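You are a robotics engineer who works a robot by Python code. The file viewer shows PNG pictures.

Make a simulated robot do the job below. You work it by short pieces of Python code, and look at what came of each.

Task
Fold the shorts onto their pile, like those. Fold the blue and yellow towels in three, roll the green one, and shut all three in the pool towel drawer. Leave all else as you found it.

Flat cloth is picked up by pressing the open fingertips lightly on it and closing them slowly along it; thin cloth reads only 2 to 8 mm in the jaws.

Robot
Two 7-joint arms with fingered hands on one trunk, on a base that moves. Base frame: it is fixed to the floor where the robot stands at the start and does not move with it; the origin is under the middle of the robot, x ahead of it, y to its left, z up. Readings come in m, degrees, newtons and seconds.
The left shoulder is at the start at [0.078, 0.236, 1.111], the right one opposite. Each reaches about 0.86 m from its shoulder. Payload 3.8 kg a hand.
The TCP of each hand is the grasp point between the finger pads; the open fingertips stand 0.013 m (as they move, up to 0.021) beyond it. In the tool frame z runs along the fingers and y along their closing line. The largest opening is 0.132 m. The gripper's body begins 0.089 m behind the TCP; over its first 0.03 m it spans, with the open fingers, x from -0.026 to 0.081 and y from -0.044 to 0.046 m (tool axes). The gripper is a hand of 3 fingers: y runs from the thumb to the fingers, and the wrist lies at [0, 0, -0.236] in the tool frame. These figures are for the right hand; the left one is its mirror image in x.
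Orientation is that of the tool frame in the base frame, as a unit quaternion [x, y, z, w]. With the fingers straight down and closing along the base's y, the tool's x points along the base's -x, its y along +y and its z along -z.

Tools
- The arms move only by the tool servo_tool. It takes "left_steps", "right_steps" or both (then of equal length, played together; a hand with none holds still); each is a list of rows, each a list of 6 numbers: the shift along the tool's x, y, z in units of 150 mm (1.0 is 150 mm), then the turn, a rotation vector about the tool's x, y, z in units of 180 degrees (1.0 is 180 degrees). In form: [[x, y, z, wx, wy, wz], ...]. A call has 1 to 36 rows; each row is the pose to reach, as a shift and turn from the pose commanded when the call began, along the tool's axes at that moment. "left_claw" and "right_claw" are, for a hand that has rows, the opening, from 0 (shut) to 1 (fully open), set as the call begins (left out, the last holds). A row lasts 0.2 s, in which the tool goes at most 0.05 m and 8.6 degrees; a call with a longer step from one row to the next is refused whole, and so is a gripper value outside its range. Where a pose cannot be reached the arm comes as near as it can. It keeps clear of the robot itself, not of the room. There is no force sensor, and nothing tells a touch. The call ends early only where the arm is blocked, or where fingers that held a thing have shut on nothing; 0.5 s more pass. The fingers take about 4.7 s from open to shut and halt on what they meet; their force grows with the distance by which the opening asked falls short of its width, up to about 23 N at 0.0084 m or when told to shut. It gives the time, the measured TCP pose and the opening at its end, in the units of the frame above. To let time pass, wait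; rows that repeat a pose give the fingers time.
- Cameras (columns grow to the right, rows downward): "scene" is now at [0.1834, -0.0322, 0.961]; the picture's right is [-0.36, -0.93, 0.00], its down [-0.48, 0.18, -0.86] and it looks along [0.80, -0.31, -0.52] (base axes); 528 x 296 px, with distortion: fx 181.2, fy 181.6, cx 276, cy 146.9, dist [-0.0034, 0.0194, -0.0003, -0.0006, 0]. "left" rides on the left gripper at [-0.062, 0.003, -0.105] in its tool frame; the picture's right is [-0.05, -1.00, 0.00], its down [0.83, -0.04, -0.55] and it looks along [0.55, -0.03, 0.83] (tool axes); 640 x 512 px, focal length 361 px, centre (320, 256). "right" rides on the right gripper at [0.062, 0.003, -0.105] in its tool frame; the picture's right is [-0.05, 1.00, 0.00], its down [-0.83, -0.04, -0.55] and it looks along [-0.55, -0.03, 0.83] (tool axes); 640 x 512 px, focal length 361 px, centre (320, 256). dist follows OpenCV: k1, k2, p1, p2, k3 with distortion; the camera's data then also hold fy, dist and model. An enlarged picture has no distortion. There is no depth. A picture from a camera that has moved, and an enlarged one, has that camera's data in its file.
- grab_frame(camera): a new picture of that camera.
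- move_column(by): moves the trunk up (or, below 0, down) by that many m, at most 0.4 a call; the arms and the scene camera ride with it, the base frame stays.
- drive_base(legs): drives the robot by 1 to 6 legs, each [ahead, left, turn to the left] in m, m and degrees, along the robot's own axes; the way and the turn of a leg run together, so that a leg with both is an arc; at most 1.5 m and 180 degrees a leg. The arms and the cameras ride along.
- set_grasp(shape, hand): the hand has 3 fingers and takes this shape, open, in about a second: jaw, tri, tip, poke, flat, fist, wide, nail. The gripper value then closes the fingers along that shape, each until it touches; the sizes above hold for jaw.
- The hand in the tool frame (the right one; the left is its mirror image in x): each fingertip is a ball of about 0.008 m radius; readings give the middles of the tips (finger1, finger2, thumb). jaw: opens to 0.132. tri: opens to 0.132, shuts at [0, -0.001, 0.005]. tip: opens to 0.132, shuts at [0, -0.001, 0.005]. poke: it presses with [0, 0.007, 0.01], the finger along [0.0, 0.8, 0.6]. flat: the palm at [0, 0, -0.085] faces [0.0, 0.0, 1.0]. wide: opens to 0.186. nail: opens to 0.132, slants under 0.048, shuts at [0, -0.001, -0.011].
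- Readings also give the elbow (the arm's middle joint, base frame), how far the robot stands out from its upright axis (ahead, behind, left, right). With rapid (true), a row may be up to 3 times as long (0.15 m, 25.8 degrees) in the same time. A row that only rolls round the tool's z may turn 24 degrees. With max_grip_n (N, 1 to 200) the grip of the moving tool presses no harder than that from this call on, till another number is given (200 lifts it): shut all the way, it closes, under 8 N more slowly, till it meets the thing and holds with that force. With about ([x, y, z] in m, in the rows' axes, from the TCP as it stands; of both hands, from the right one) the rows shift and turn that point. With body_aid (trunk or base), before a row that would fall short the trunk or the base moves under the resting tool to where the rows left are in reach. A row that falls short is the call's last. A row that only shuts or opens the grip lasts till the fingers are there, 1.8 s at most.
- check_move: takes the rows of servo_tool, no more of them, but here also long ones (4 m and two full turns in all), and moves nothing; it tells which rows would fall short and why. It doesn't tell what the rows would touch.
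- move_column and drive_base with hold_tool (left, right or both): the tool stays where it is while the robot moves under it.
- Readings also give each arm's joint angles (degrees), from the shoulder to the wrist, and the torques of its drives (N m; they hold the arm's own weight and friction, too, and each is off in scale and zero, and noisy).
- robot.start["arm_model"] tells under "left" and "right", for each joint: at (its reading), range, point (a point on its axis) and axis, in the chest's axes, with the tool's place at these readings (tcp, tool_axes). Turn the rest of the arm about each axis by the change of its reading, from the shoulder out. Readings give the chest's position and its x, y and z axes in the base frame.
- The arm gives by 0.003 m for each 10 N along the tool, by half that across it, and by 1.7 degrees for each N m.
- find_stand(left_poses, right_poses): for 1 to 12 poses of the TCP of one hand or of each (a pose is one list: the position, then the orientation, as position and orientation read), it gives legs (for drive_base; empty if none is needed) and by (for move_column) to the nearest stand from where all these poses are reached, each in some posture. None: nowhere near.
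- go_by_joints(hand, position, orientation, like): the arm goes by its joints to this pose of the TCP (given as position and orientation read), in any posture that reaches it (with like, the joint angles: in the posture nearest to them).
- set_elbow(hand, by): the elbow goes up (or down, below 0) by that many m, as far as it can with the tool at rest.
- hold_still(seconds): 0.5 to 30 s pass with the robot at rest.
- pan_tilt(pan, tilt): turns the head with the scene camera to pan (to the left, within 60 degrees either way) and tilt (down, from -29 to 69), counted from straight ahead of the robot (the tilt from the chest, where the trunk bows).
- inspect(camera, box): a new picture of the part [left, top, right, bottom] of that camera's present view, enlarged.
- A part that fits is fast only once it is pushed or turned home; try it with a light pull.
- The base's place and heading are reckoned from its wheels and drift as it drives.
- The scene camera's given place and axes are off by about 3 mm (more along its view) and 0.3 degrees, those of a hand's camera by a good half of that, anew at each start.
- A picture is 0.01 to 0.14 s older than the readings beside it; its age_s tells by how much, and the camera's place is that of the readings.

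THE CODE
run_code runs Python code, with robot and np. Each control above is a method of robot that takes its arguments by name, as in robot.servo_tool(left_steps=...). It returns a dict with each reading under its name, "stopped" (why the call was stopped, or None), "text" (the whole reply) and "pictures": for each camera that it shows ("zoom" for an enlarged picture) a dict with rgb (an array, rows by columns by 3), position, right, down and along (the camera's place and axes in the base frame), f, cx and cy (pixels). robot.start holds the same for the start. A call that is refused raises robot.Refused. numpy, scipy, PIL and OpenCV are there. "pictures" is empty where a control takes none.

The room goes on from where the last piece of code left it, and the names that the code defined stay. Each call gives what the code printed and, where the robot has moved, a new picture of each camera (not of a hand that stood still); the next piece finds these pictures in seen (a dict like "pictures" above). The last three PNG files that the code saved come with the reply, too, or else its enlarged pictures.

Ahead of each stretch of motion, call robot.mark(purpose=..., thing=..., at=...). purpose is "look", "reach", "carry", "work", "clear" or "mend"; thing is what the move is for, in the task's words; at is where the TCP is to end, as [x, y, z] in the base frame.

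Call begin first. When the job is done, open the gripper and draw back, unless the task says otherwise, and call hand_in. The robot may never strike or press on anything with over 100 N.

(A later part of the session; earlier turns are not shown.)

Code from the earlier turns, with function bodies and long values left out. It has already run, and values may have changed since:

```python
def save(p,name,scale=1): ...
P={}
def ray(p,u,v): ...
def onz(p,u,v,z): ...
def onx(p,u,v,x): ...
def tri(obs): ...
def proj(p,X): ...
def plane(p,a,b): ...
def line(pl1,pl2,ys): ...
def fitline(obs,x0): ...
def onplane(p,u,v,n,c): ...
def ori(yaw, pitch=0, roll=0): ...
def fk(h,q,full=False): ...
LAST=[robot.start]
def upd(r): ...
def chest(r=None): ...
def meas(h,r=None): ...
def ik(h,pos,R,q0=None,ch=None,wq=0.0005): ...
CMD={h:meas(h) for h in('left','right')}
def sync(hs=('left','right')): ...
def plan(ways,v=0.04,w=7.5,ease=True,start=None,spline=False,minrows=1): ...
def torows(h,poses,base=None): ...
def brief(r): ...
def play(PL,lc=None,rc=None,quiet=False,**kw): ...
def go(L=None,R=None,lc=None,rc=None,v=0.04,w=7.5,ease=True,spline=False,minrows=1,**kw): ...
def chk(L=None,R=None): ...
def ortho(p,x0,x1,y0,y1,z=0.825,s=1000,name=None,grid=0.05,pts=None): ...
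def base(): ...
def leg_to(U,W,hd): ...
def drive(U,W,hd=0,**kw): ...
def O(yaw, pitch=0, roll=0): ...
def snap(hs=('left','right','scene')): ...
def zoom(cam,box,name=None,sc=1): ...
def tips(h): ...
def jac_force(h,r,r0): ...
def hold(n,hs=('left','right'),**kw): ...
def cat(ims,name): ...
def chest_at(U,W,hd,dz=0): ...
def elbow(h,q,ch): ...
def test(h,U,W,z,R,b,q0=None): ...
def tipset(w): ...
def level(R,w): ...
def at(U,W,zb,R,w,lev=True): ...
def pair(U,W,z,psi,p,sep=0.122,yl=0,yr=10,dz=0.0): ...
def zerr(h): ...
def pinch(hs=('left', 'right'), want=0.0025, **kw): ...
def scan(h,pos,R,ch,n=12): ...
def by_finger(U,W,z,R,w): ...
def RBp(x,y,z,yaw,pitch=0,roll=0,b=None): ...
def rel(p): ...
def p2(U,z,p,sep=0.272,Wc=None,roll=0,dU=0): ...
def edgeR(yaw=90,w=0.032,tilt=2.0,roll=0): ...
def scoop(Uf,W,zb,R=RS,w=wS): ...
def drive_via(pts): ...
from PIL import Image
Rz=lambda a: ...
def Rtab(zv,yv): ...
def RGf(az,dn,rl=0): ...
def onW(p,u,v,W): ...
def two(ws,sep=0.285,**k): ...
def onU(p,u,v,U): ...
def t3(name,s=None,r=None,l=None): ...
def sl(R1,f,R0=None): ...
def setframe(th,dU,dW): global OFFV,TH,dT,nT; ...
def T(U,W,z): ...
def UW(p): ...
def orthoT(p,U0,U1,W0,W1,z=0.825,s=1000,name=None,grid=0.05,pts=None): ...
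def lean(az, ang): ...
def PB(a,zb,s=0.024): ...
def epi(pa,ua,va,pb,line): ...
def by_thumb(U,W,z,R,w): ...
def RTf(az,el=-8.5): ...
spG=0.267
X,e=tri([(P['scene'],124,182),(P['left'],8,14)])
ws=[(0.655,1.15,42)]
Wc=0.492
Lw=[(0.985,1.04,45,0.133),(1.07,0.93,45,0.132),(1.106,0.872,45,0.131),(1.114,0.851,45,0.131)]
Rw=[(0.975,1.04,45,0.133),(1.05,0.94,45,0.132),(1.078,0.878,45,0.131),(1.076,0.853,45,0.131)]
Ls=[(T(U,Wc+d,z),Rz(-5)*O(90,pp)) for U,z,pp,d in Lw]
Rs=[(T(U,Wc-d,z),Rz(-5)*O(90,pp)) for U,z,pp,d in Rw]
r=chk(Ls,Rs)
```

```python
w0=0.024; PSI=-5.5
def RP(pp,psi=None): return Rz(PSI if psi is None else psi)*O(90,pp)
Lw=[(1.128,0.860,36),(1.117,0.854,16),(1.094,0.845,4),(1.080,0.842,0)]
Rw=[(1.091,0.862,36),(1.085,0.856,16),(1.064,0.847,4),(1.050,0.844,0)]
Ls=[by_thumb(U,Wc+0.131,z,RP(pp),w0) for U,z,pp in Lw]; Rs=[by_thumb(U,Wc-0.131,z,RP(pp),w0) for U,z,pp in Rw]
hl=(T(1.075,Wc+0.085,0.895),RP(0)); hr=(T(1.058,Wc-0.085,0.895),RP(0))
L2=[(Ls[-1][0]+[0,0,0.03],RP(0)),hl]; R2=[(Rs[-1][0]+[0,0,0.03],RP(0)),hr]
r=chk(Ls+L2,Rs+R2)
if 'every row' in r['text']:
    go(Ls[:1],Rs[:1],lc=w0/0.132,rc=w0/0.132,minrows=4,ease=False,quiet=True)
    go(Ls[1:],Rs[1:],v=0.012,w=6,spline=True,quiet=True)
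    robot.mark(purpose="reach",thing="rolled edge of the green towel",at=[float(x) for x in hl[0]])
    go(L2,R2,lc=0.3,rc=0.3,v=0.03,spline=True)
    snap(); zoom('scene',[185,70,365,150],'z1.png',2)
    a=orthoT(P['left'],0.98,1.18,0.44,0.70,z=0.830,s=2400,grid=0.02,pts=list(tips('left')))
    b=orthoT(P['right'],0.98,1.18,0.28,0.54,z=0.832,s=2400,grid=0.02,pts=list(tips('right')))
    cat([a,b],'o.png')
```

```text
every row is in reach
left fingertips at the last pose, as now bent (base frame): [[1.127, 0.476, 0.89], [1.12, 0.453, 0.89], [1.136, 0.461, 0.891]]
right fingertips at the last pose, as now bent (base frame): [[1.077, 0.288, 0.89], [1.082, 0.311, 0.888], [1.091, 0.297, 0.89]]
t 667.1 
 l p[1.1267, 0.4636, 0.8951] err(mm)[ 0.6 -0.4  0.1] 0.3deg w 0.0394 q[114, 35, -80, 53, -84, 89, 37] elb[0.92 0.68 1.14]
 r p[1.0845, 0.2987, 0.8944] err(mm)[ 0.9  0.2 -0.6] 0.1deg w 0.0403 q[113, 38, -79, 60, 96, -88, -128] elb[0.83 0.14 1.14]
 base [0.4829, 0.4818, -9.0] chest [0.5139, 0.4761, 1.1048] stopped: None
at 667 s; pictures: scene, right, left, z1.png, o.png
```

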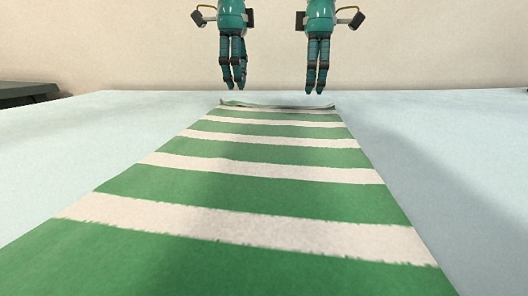

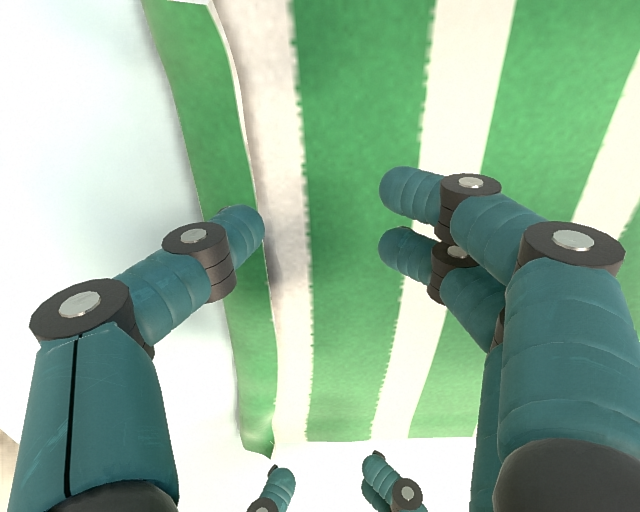

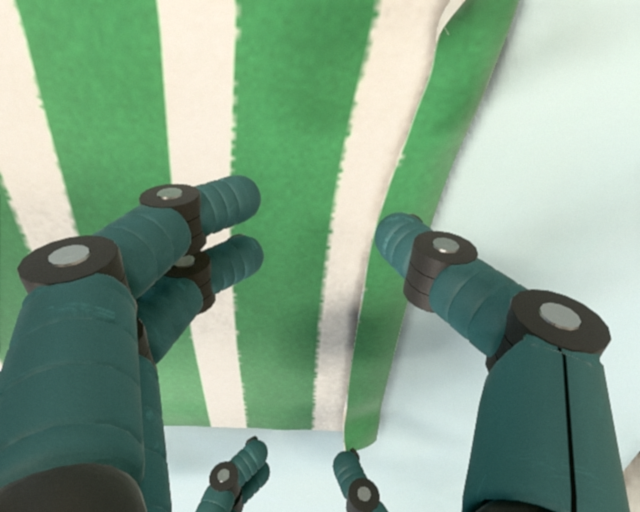

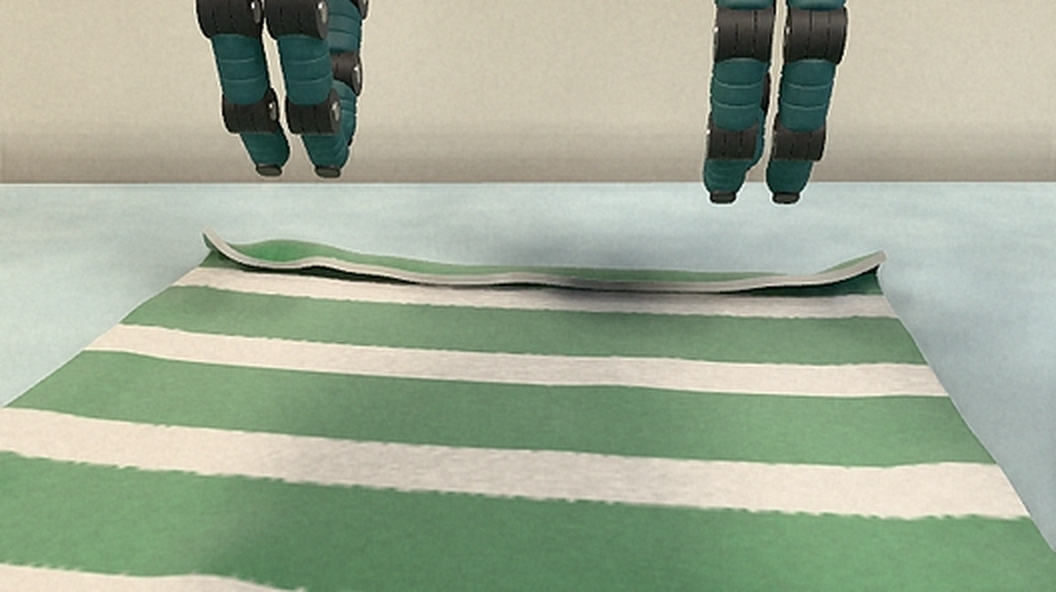

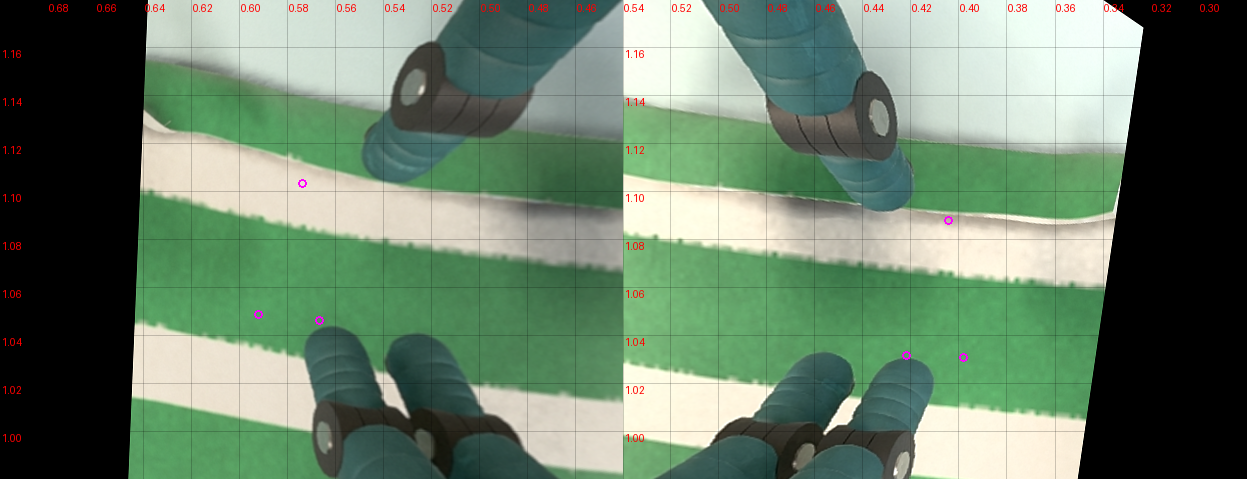

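```python
PSI=-7
print([k for k in LAST[0] if 'stand' in k or 'out' in k or 'ahead' in k], [LAST[0][k] for k in LAST[0] if 'stand' in k or 'ahead' in k])
for pp in (5,0,-4,-8,-12):
    Lg=by_thumb(1.151,0.578,0.8245,RP(pp),0.024); Rg=by_thumb(1.131,0.408,0.8275,RP(pp),0.024)
    r=robot.check_move(left_steps=torows('left',[Lg]),right_steps=torows('right',[Rg])); print(pp,[l[:230] for l in r['text'].split('\n') if 'fingertips' not in l], ik('left',*Lg))
```

```text
["left joints allow a turn about the tool's z of", "right joints allow a turn about the tool's z of", 'stands out'] [[0.71, 0.28, 0.34, 0.35]]
5 ['every row is in reach'] (array([109.,  24., -81.,  30., -87.,  79.,  23.]), 0.0)
0 ['left hand would fall short: row 1 (row 1: the arm is stretched; short by 0.018 m and 0.0 degrees; the last pose is in reach with the trunk moved by -0.05 m; with body_aid the robot looks for a place from which the rows are in reac'] (array([111.,  15., -87.,  11., -78.,  83.,  12.]), 0.0077)
-4 ['left hand would fall short: row 1 (row 1: the arm is stretched; short by 0.033 m and 2.0 degrees; no clear posture reaches the last pose from here; it does with the base 0.1 m ahead and 0.0 to the left; it does with the tool turne', 'right hand would fall short: row 1 (row 1: the arm is stretched; short by 0.012 m and 1.0 degrees; the last pose is in reach with the trunk moved by -0.05 m; with body_aid the robot looks for a place from which the rows are in rea'] (array([112.,  15., -88.,  11., -76.,  84.,  12.]), 0.0184)
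-8 ['left hand would fall short: row 1 (row 1: the arm is stretched; short by 0.043 m and 4.0 degrees; no clear posture reaches the last pose from here; it does with the base 0.1 m ahead and 0.0 to the left; it does with the tool turne', 'right hand would fall short: row 1 (row 1: the arm is stretched; short by 0.024 m and 2.0 degrees; the last pose is in reach with the trunk moved by -0.15 m; with body_aid the robot looks for a place from which the rows are in rea'] (array([112.,  15., -89.,  11., -75.,  86.,  12.]), 0.0292)
-12 ['left hand would fall short: row 1 (row 1: the arm is stretched; short by 0.049 m and 7.0 degrees; no clear posture reaches the last pose from here; it does with the base 0.1 m ahead and 0.0 to the left and the trunk moved by -0.15', 'right hand would fall short: row 1 (row 1: the arm is stretched; short by 0.033 m and 5.0 degrees; no clear posture reaches the last pose from here; it does with the base 0.1 m ahead and 0.0 to the left; it does with the tool turn'] (array([112.,  16., -89.,  11., -74.,  88.,  12.]), 0.0401)
at 667 s; pictures: scene
```

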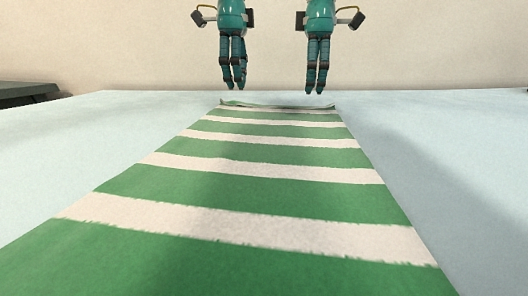

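```python
wP=0.04; Rq=level(O(90,0),wP)
a0=at(0.95,0.592,0.86,Rq,wP,False); b0=at(0.93,0.422,0.86,Rq,wP,False)
a1=at(0.945,0.593,0.8195,Rq,wP,False); b1=at(0.925,0.423,0.8225,Rq,wP,False)
robot.mark(purpose="work",thing="slide the green towel within reach",at=[float(x) for x in a1[0]])
go([a0,a1],[b0,b1],v=0.03,spline=True,quiet=True); print(zerr('left'),zerr('right'))
adj={h:(zerr(h)-0.0012 if zerr(h)<0.0006 else 0) for h in('left','right')}
if any(adj.values()): go((a1[0]+[0,0,adj['left']-0.0005*(adj['left']!=0)],Rq),(b1[0]+[0,0,adj['right']-0.0005*(adj['right']!=0)],Rq),quiet=True); print(zerr('left'),zerr('right'))
d=T(1,0,0)-T(0,0,0)
go((CMD['left'][0]-0.066*d,Rq),(CMD['right'][0]-0.046*d,Rq),v=0.014,quiet=True)
PSI=0
Wc=0.52
hl=(T(1.055,Wc+0.085,0.875),RP(-8)); hr=(T(1.055,Wc-0.085,0.875),RP(-8))
robot.mark(purpose="reach",thing="rolled edge of the green towel",at=[float(x) for x in hl[0]])
go([(CMD['left'][0]+[0,0,0.035],Rq),hl],[(CMD['right'][0]+[0,0,0.035],Rq),hr],lc=0.024/0.132,rc=0.024/0.132,v=0.035,spline=True)
def look(U0=0.96,U1=1.14,zl=0.830,name='o.png'):
    snap(); 
    a=orthoT(P['left'],U0,U1,Wc-0.04,Wc+0.18,z=zl,s=2800,grid=0.02,pts=list(tips('left')))
    b=orthoT(P['right'],U0,U1,Wc-0.18,Wc+0.04,z=zl+0.002,s=2800,grid=0.02,pts=list(tips('right')))
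    cat([a,b],name)
look(); save(P['scene'],'s.png',2)
```

```text
0.0014904950679881512 0.002390495067988163
t 673.1 
 l p[1.111, 0.4946, 0.875] err(mm)[ 0.4 -0.1  0. ] 0.2deg w 0.0238 q[111, 36, -81, 50, -79, 92, 38] elb[0.92 0.69 1.12]
 r p[1.0852, 0.3264, 0.8751] err(mm)[ 0.3 -0.3  0.1] 0.2deg w 0.0238 q[113, 27, -80, 42, 100, -93, -142] elb[0.84 0.2  1.12]
 base [0.4828, 0.4818, -9.0] chest [0.5131, 0.4756, 1.1056] stopped: None
at 673 s; pictures: scene, right, left, o.png, s.png
```

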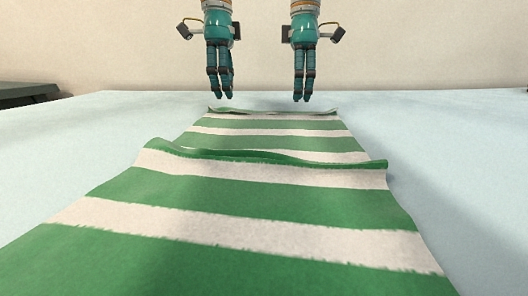

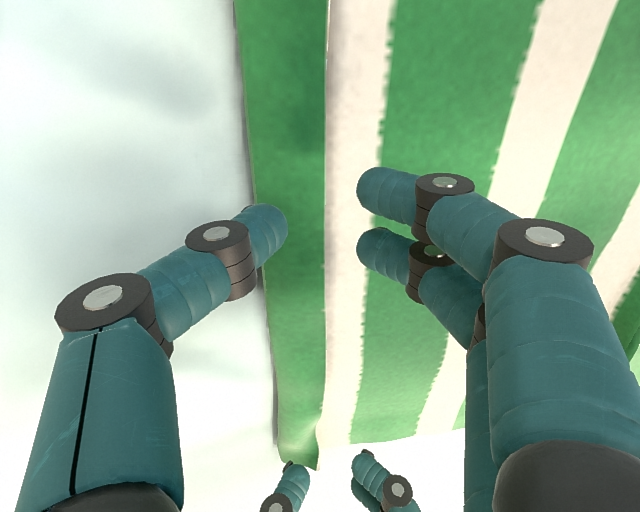

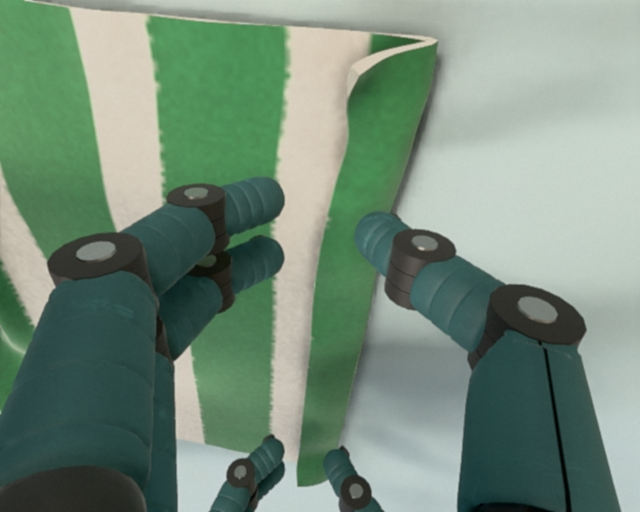

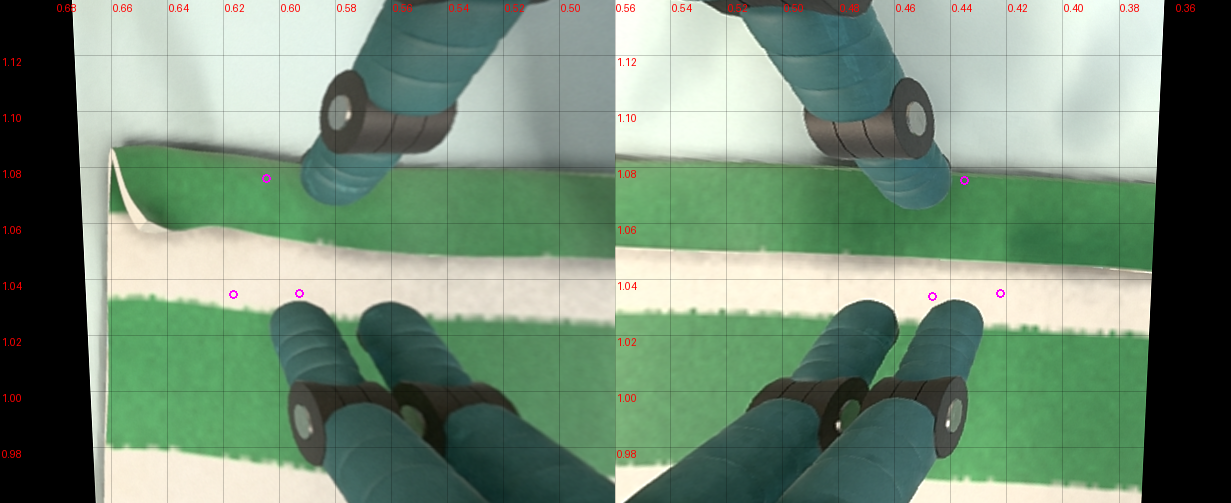

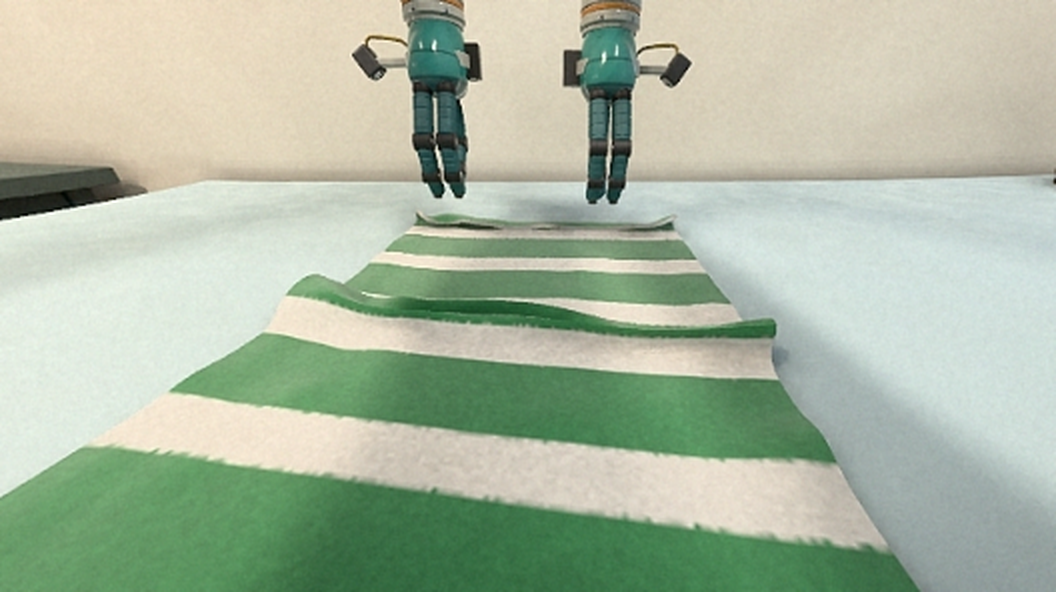

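```python
Wc=0.498; DW={'left':0.085,'right':-0.085}; ZC={'left':0.821,'right':0.8245}   # told tip-bottom z on one layer
HS=('left','right')
def dzk(p): return max(0,0.02*(np.sin(np.radians(p-38))+0.1))
def FP(h,U,p,w,dz=0): return by_finger(U,Wc+DW[h],ZC[h]+0.008+dzk(p)+dz,RP(p),w)
def rows_about_finger(Uf,ps,wa,wb,dz=-0.0007,dU=None):
    PL={h:[] for h in HS}
    for i,p_ in enumerate(ps):
        w=max(wb,wa-0.028*0.2*(i+1))
        for h in HS: PL[h].append(FP(h,Uf[h]+(dU[i] if dU is not None else 0),p_,w,dz))
    return PL
Uf={'left':1.053-0.007,'right':1.046-0.007}
w0,w1,w2=0.033,0.023,0.016; p0=-5
robot.mark(purpose="work",thing="roll the green towel",at=[float(x) for x in FP('left',Uf['left'],p0,w0)[0]])
r=chk(FP('left',Uf['left'],p0,w0),FP('right',Uf['right'],p0,w0))
go([FP('left',Uf['left'],p0,w0,0.02),FP('left',Uf['left'],p0,w0,-0.001)],[FP('right',Uf['right'],p0,w0,0.02),FP('right',Uf['right'],p0,w0,-0.001)],lc=w0/0.132,rc=w0/0.132,v=0.015,spline=True,quiet=True)
print(zerr('left'),zerr('right'))
snap(('left','right')); cat([Image.fromarray(P[h]['rgb']) for h in HS],'a.png')
play(rows_about_finger(Uf,[p0,p0,1,8,15],w0,w1),lc=w1/0.132,rc=w1/0.132,quiet=True); print(zerr('left'),zerr('right'))
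snap(('left','right')); cat([Image.fromarray(P[h]['rgb']) for h in HS],'b.png')
zoom('scene',[185,70,365,150],'z1.png',2)
```

```text
every row is in reach
left fingertips at the last pose, as now bent (base frame): [[1.105, 0.485, 0.829], [1.102, 0.462, 0.829], [1.144, 0.467, 0.826]]
right fingertips at the last pose, as now bent (base frame): [[1.069, 0.295, 0.831], [1.073, 0.319, 0.832], [1.111, 0.301, 0.83]]
0.0013551032672406427 0.0028551032672405885
0.0008302143237977067 -0.00016978567620229423
at 677 s; pictures: scene, right, left, a.png, b.png, z1.png
```

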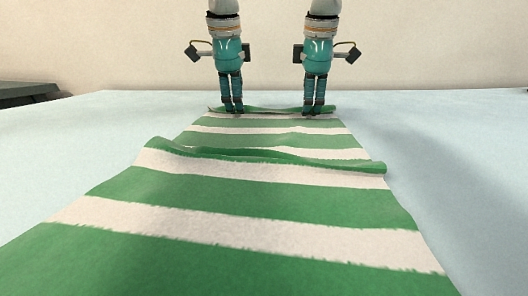

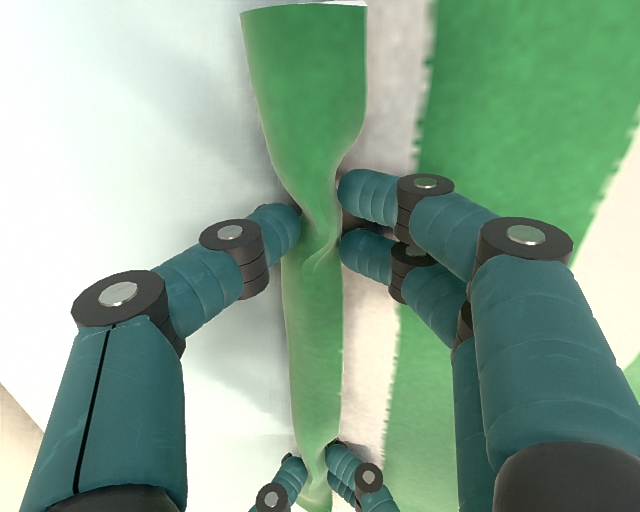

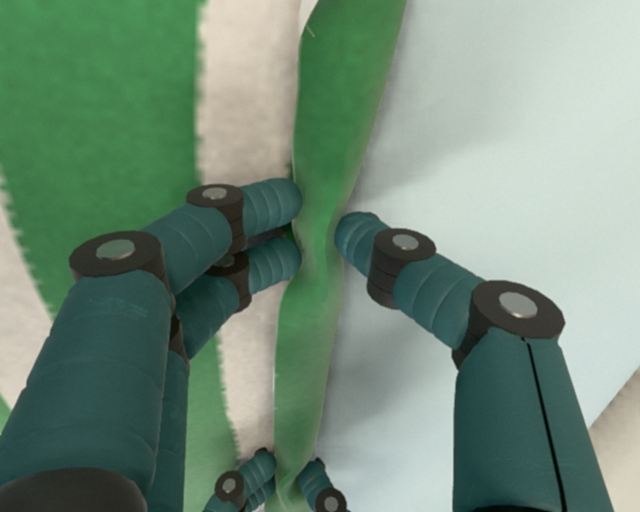

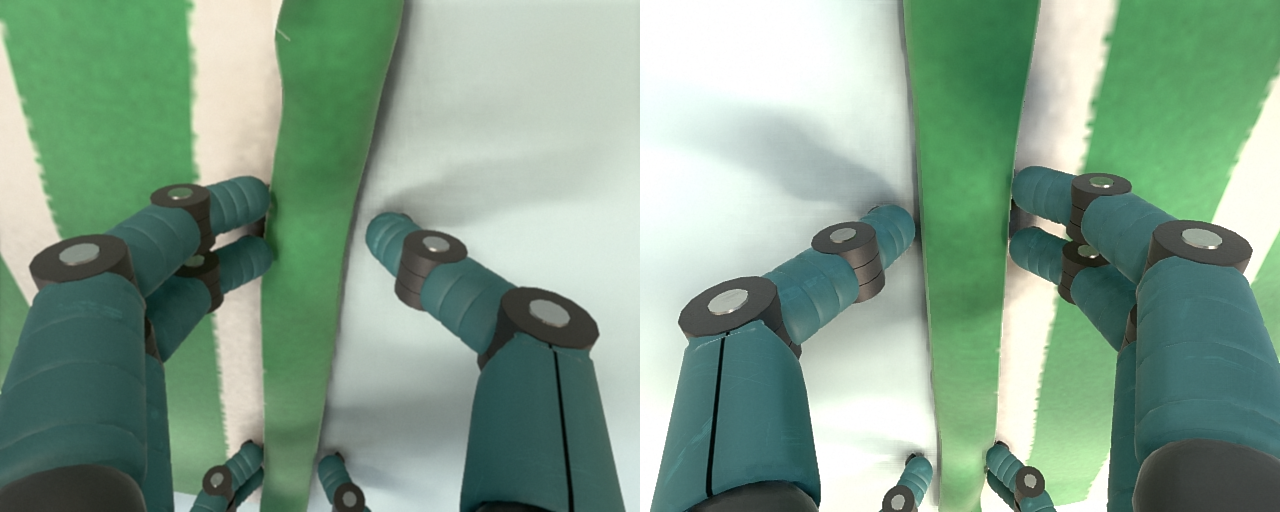

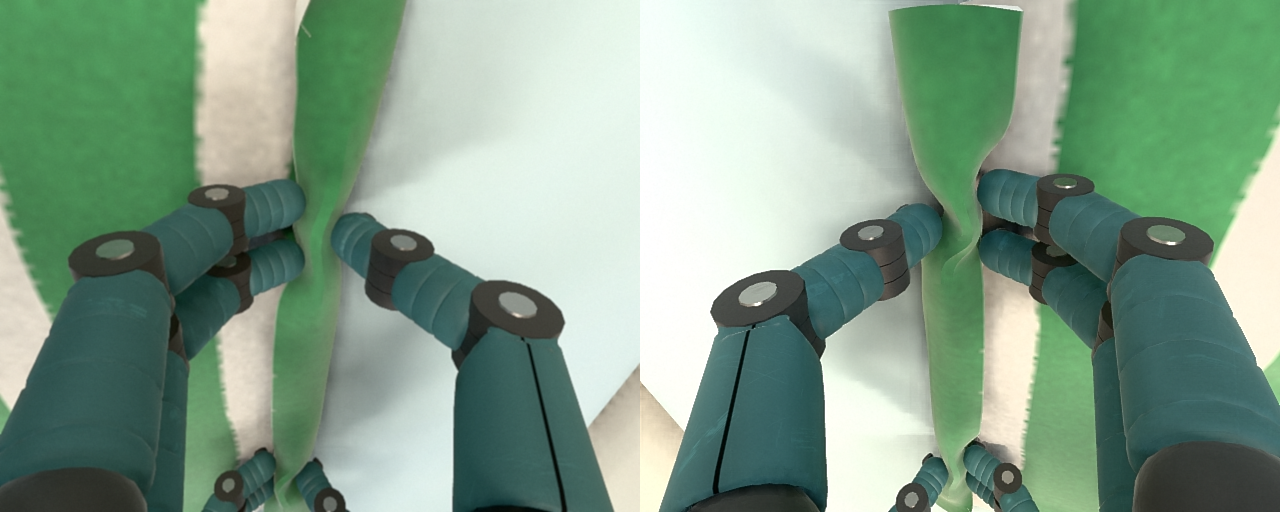

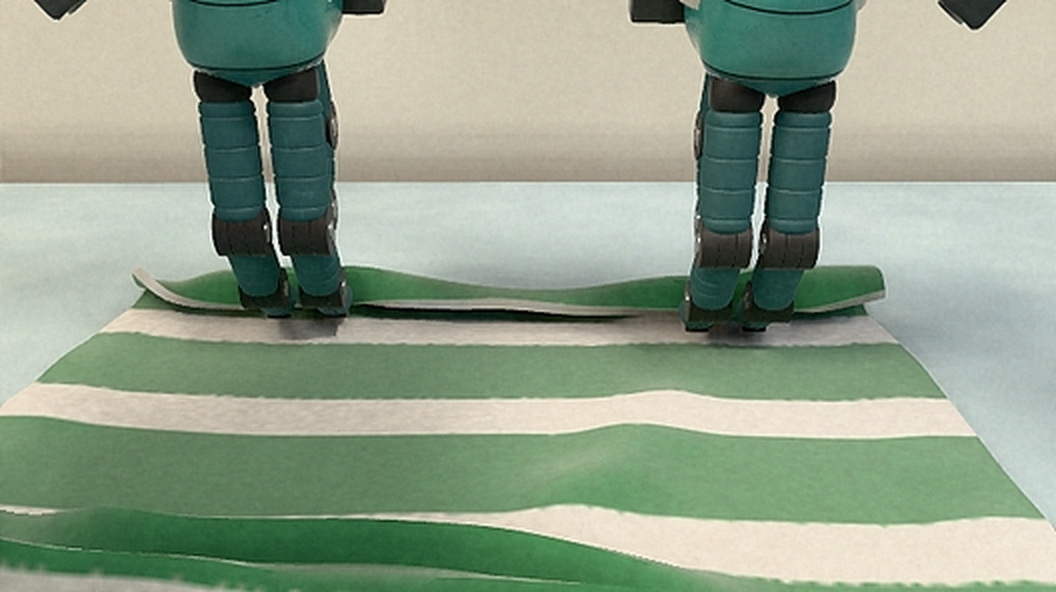

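```python
brief(LAST[0]); r=upd(robot.hold_still(seconds=0.5)) if False else None
print(tips('left'),tips('right'))
print(LAST[0]['text'][:1500])
cat([Image.fromarray(zoom(h,[200,60,440,300])['rgb']) for h in HS],'z.png')
```

```text
t 676.1 
 l p[1.1167, 0.4715, 0.8392] err(mm)[ 1.  -0.2  0.8] 0.3deg w 0.0142 q[110, 45, -86, 81, -99, 71, 63] elb[0.92 0.74 1.12]
 r p[1.0838, 0.3045, 0.8417] err(mm)[ 0.8 -0.2 -0.2] 0.3deg w 0.0154 q[109, 44, -85, 82, 81, -72, -116] elb[0.82 0.1  1.12]
 base [0.4828, 0.4818, -9.0] chest [0.5137, 0.4755, 1.1048] stopped: None
[[1.0529 0.5944 0.8321]
 [1.0542 0.5709 0.8327]
 [1.0785 0.5825 0.839 ]] [[1.0453 0.4012 0.8345]
 [1.0466 0.4254 0.8334]
 [1.0722 0.4128 0.843 ]]
t: 676.1
left_position: [1.1167, 0.4715, 0.8392]
left_orientation: [-0.647, 0.751, -0.101, 0.086]
left_grip_width: 0.0142
left_shape: jaw
left_fingertips: [[-0.0115, 0.0131, 0.0038], [0.012, 0.0117, 0.0036], [0.0005, -0.0134, 0.0039]]
left_joint angles: [109.5, 45.1, -86.3, 80.8, -98.6, 70.8, 62.9]
left_joint torques: [16.26, 4.29, 5.36, -0.53, -0.1, 0.05, 0.08]
left_elbow: [0.9171, 0.7401, 1.1249]
right_position: [1.0838, 0.3045, 0.8417]
right_orientation: [-0.644, 0.754, -0.098, 0.086]
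right_grip_width: 0.0154
right_shape: jaw
right_fingertips: [[0.0118, 0.0134, 0.0038], [-0.0124, 0.0125, 0.0053], [0.0001, -0.0148, 0.0026]]
right_joint angles: [109.2, 44.5, -84.9, 81.6, 81.0, -72.1, -116.4]
right_joint torques: [15.03, 4.44, 5.48, -0.4, -0.3, -0.08, -0.01]
right_elbow: [0.8182, 0.1029, 1.1231]
left joints allow a turn about the tool's z of: [230.0, -110.0]
right joints allow a turn about the tool's z of: [290.0, -50.0]
trunk travel left (down, up): [-0.404, 0.078]
robot x, y, heading: [0.4828, 0.4818, -9.0]
stands out: [0.68, 0.28, 0.4, 0.39]
chest position: [0.5137, 0.4755, 1.1048]
chest axes: [[0.9069, -0.1429, -0.3963], [0.1557, 0.9878, 0.0001], [0.3914, -0.0618, 0.9181]]
head pan, tilt: [0.0, 28.0]
at 677 s; pictures: z.png
```

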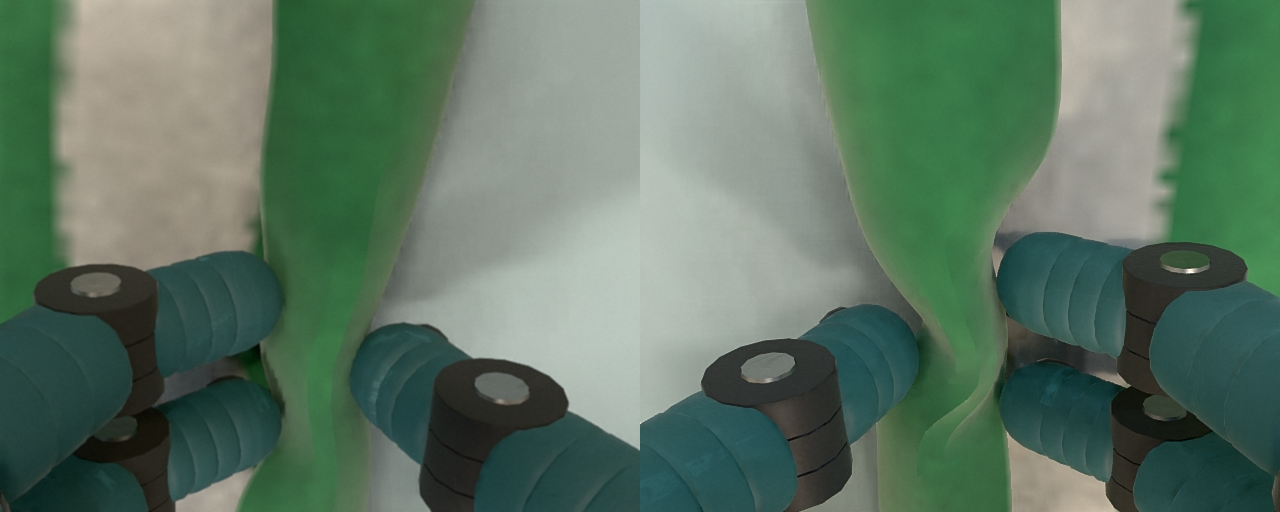

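```python
def both(f): return {h:f(h) for h in HS}
DZ={'left':0.0,'right':0.003}
def TP(h,U,z,p): return (T(U,Wc+DW[h],z+DZ[h]),RP(p))
def TH_(h,U,z,p,w): return by_thumb(U,Wc+DW[h],z+DZ[h],RP(p),w)
Uh={'left':1.063,'right':1.056}
ws=lambda h:[TP(h,Uh[h]+0.001,0.847,22),TP(h,Uh[h]-0.004,0.860,40),TP(h,Uh[h]-0.018,0.858,58),TP(h,Uh[h]-0.024,0.851,60)]
r=chk(ws('left'),ws('right'))
if 'every row' in r['text']:
    hold(1,lc=0,rc=0,quiet=True)
    go(ws('left'),ws('right'),v=0.012,w=7.5,spline=True)
    snap(('left','right')); cat([Image.fromarray(P[h]['rgb']) for h in HS],'b.png')
    zoom('scene',[185,70,365,150],'z1.png',2)
```

```text
every row is in reach
left fingertips at the last pose, as now bent (base frame): [[1.091, 0.487, 0.836], [1.088, 0.464, 0.836], [1.102, 0.474, 0.862]]
right fingertips at the last pose, as now bent (base frame): [[1.055, 0.297, 0.839], [1.059, 0.321, 0.84], [1.071, 0.307, 0.866]]
t 679.5 
 l p[1.0925, 0.4752, 0.8509] err(mm)[ 1.  -0.2 -0.1] 0.3deg w 0.0072 q[105, 49, -100, 116, -164, 79, 114] elb[0.91 0.77 1.1 ]
 r p[1.0591, 0.309, 0.8536] err(mm)[ 0.3  0.6 -0.4] 0.2deg w 0.0084 q[103, 48, -96, 116, 16, -82, -69] elb[0.8  0.07 1.09]
 base [0.4828, 0.4818, -9.0] chest [0.5134, 0.4759, 1.1059] stopped: None
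at 680 s; pictures: scene, right, left, b.png, z1.png
```

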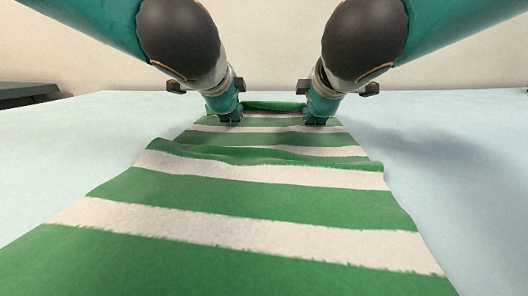

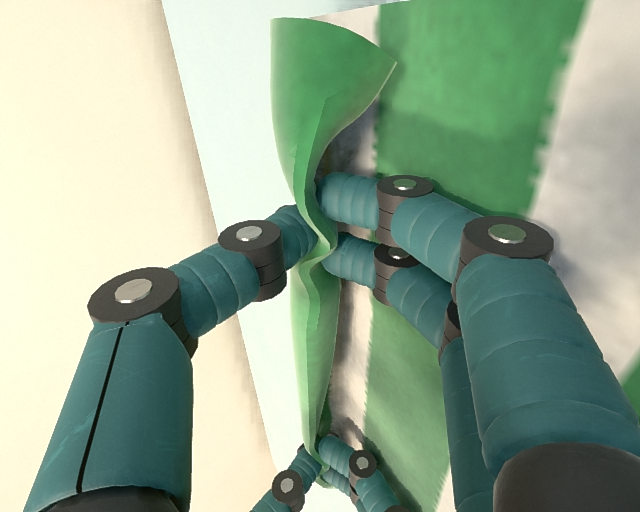

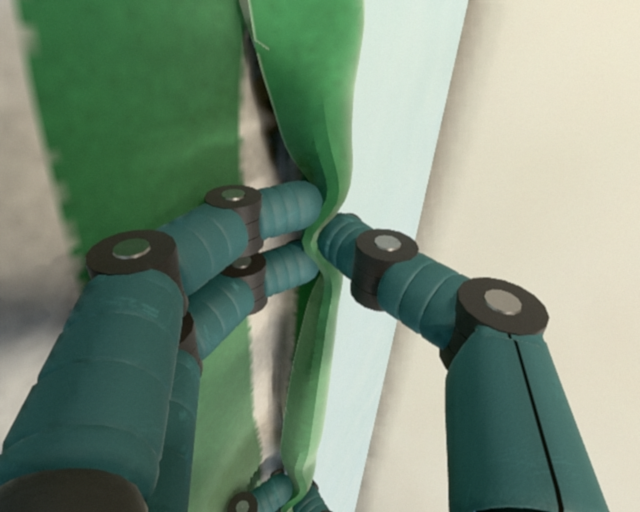

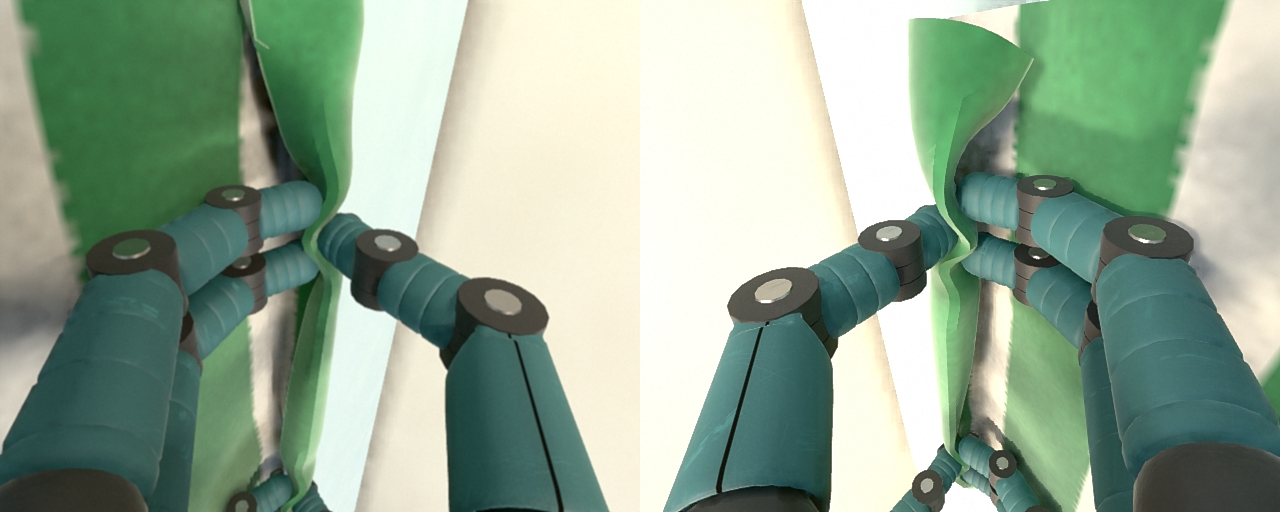

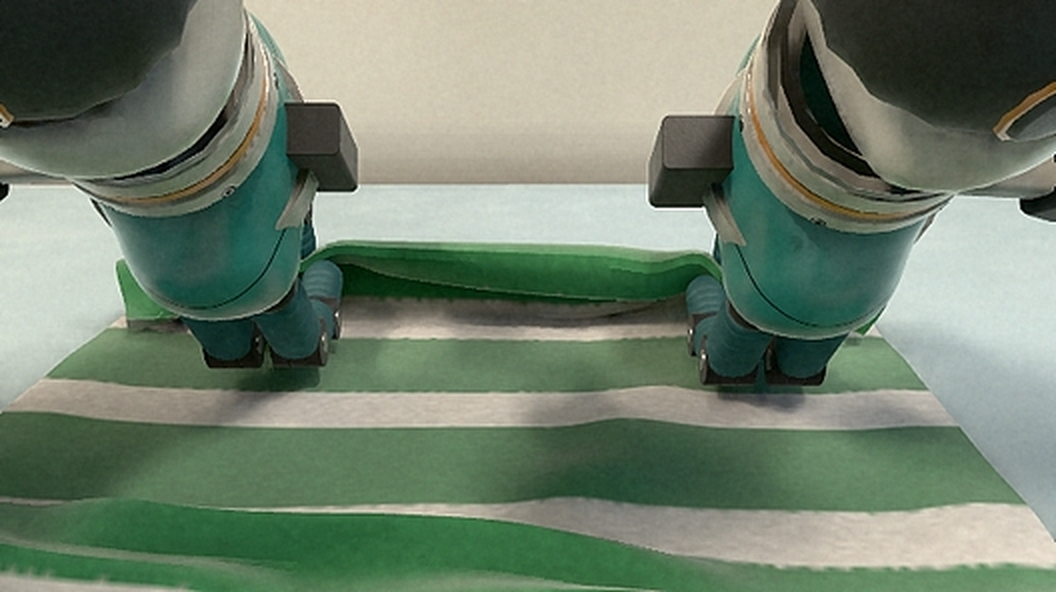

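```python
def release(Ut0,dUs,ps,wa,wb,zmin,clear=0.002):
    PL={h:[] for h in HS}
    for i,(p_,du) in enumerate(zip(ps,dUs)):
        w=min(wb,wa+0.0056*(i+1))
        for h in HS:
            ts=RP(p_).apply(tipset(w)); zt=max(zmin+DZ[h],ZC[h]+0.008+clear+dzk(p_)+ts[2,2]-ts[:2,2].min())
            PL[h].append(by_thumb(Ut0[h]+du,Wc+DW[h],zt,RP(p_),w))
    return PL
Ut=both(lambda h:tips(h)[2,0]); print(Ut)
PL=release(Ut,[-0.002,-0.005,-0.010,-0.016,-0.023,-0.030,-0.036],[52,44,36,28,20,12,5],0.007,0.024,0.843)
play(PL,lc=0.024/0.132,rc=0.024/0.132,quiet=True)
DW={'left':0.11,'right':-0.11}
go(*[[(CMD[h][0]+[0,0,0.025],RP(0)),TP(h,1.03,0.885,-8)] for h in HS],lc=0.04/0.132,rc=0.04/0.132,spline=True,v=0.03)
look(); zoom('scene',[185,70,365,150],'z1.png',2)
```

```text
{'left': np.float64(1.046043414350368), 'right': np.float64(1.038590887492064)}
t 682.9 
 l p[1.086, 0.5009, 0.8852] err(mm)[-0.3 -0.5  0.2] 0.2deg w 0.0400 q[114, 42, -86, 62, -73, 90, 44] elb[0.92 0.72 1.15]
 r p[1.0533, 0.2839, 0.8883] err(mm)[ 0.2 -0.1  0.3] 0.3deg w 0.0394 q[112, 40, -81, 60, 103, -93, -136] elb[0.83 0.13 1.14]
 base [0.4829, 0.4818, -9.0] chest [0.5136, 0.4758, 1.1051] stopped: None
at 683 s; pictures: scene, right, left, o.png, z1.png
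```

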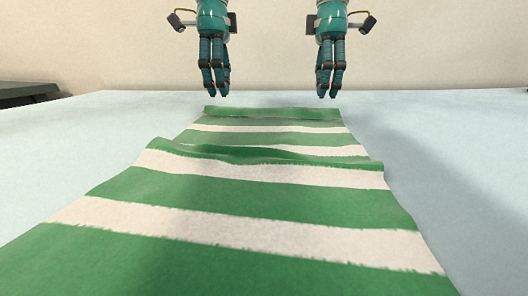

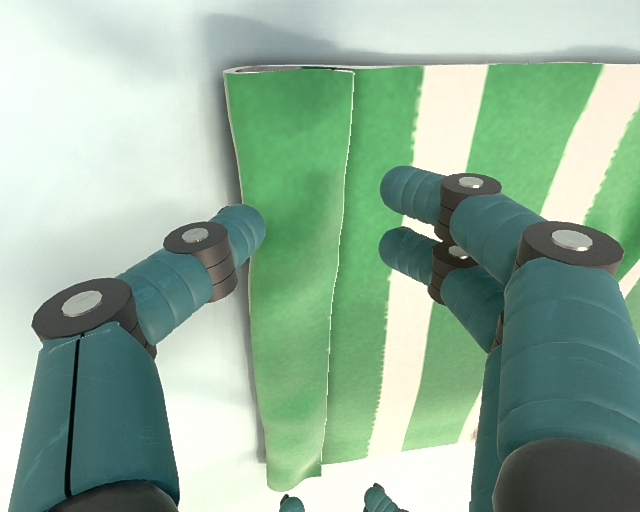

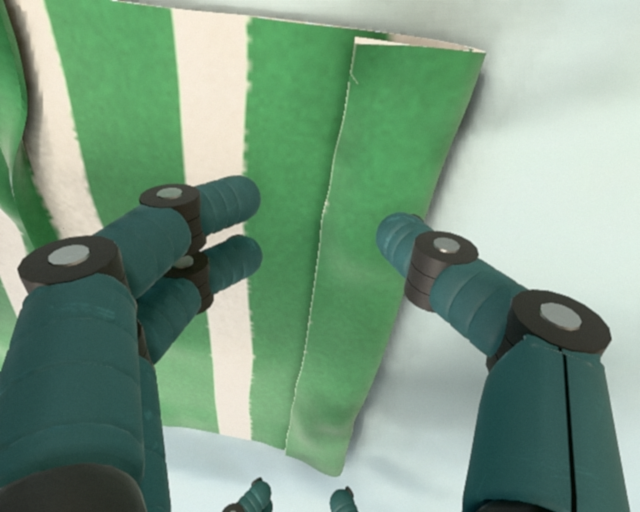

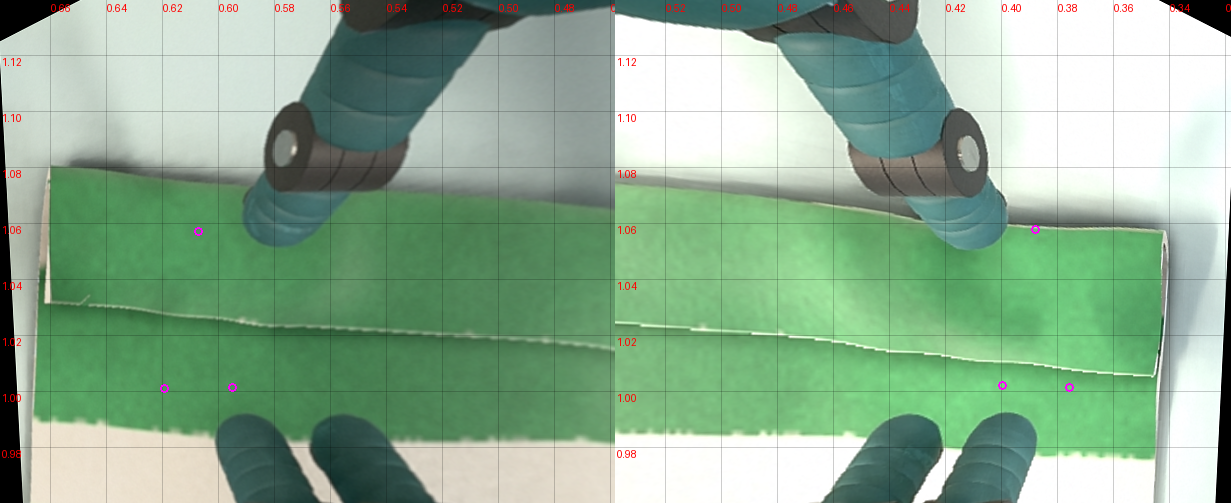

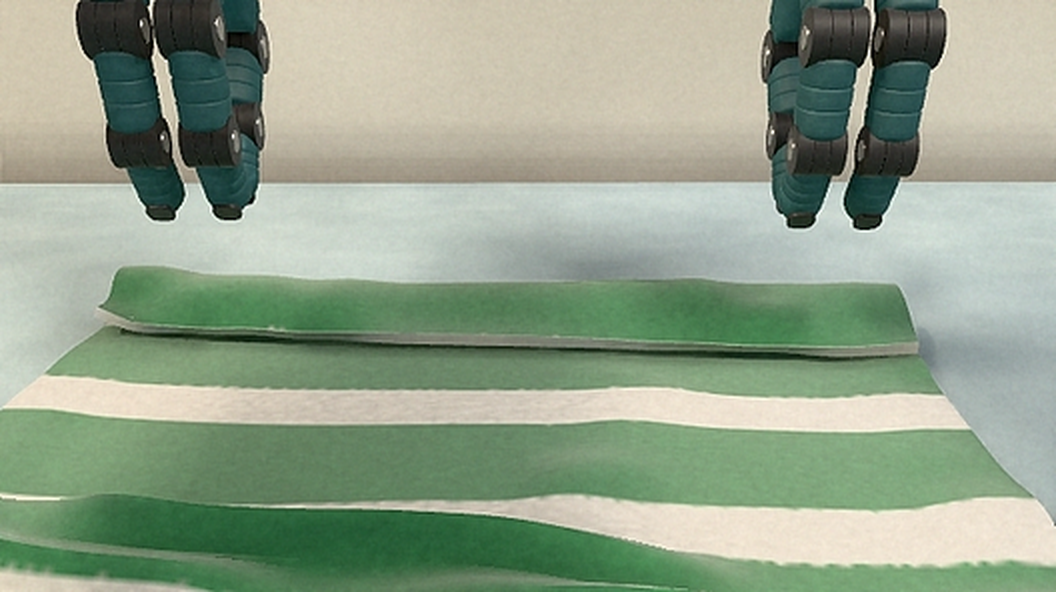

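```python
DW={'left':0.10,'right':-0.10}; PSI=-4; Wc=0.50
Uf={'left':1.026-0.007,'right':1.011-0.007}
w0,w1,w2=0.052,0.042,0.030; p0=-4
robot.mark(purpose="work",thing="roll the green towel",at=[float(x) for x in FP('left',Uf['left'],p0,w0)[0]])
go(*[[FP(h,Uf[h],p0,w0,0.02),FP(h,Uf[h],p0,w0,-0.0005)] for h in HS],lc=w0/0.132,rc=w0/0.132,v=0.018,spline=True,quiet=True)
print(zerr('left'),zerr('right'))
r=play(rows_about_finger(Uf,[p0,p0,3,11,19],w0,w1,dz=-0.0003),lc=w1/0.132,rc=w1/0.132,quiet=True); print(zerr('left'),zerr('right'),r['left_grip_width'],r['right_grip_width'])
snap(('left','right')); cat([Image.fromarray(P[h]['rgb']) for h in HS],'a.png')
r=play(rows_about_finger(Uf,[26,33,40],w1,w2,dz=0),lc=w2/0.132,rc=w2/0.132,quiet=True); print(zerr('left'),zerr('right'),r['left_grip_width'],r['right_grip_width'])
snap(('left','right')); cat([Image.fromarray(P[h]['rgb']) for h in HS],'b.png')
zoom('scene',[185,70,365,150],'z1.png',2); print(tips('left'),tips('right'))
```

```text
0.0009843870459491644 0.002584387045948988
0.00044182692762606557 0.00034182692762596556 0.0229 0.0232
3.44639389409096e-05 -0.0001655360610591794 0.0296 0.0313
[[1.0203 0.6123 0.8321]
 [1.0185 0.5886 0.8314]
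 [1.0553 0.5978 0.8632]] [[1.0049 0.3881 0.8363]
 [1.0056 0.412  0.8355]
 [1.0399 0.3977 0.8657]]
at 688 s; pictures: scene, right, left, a.png, b.png, z1.png
```

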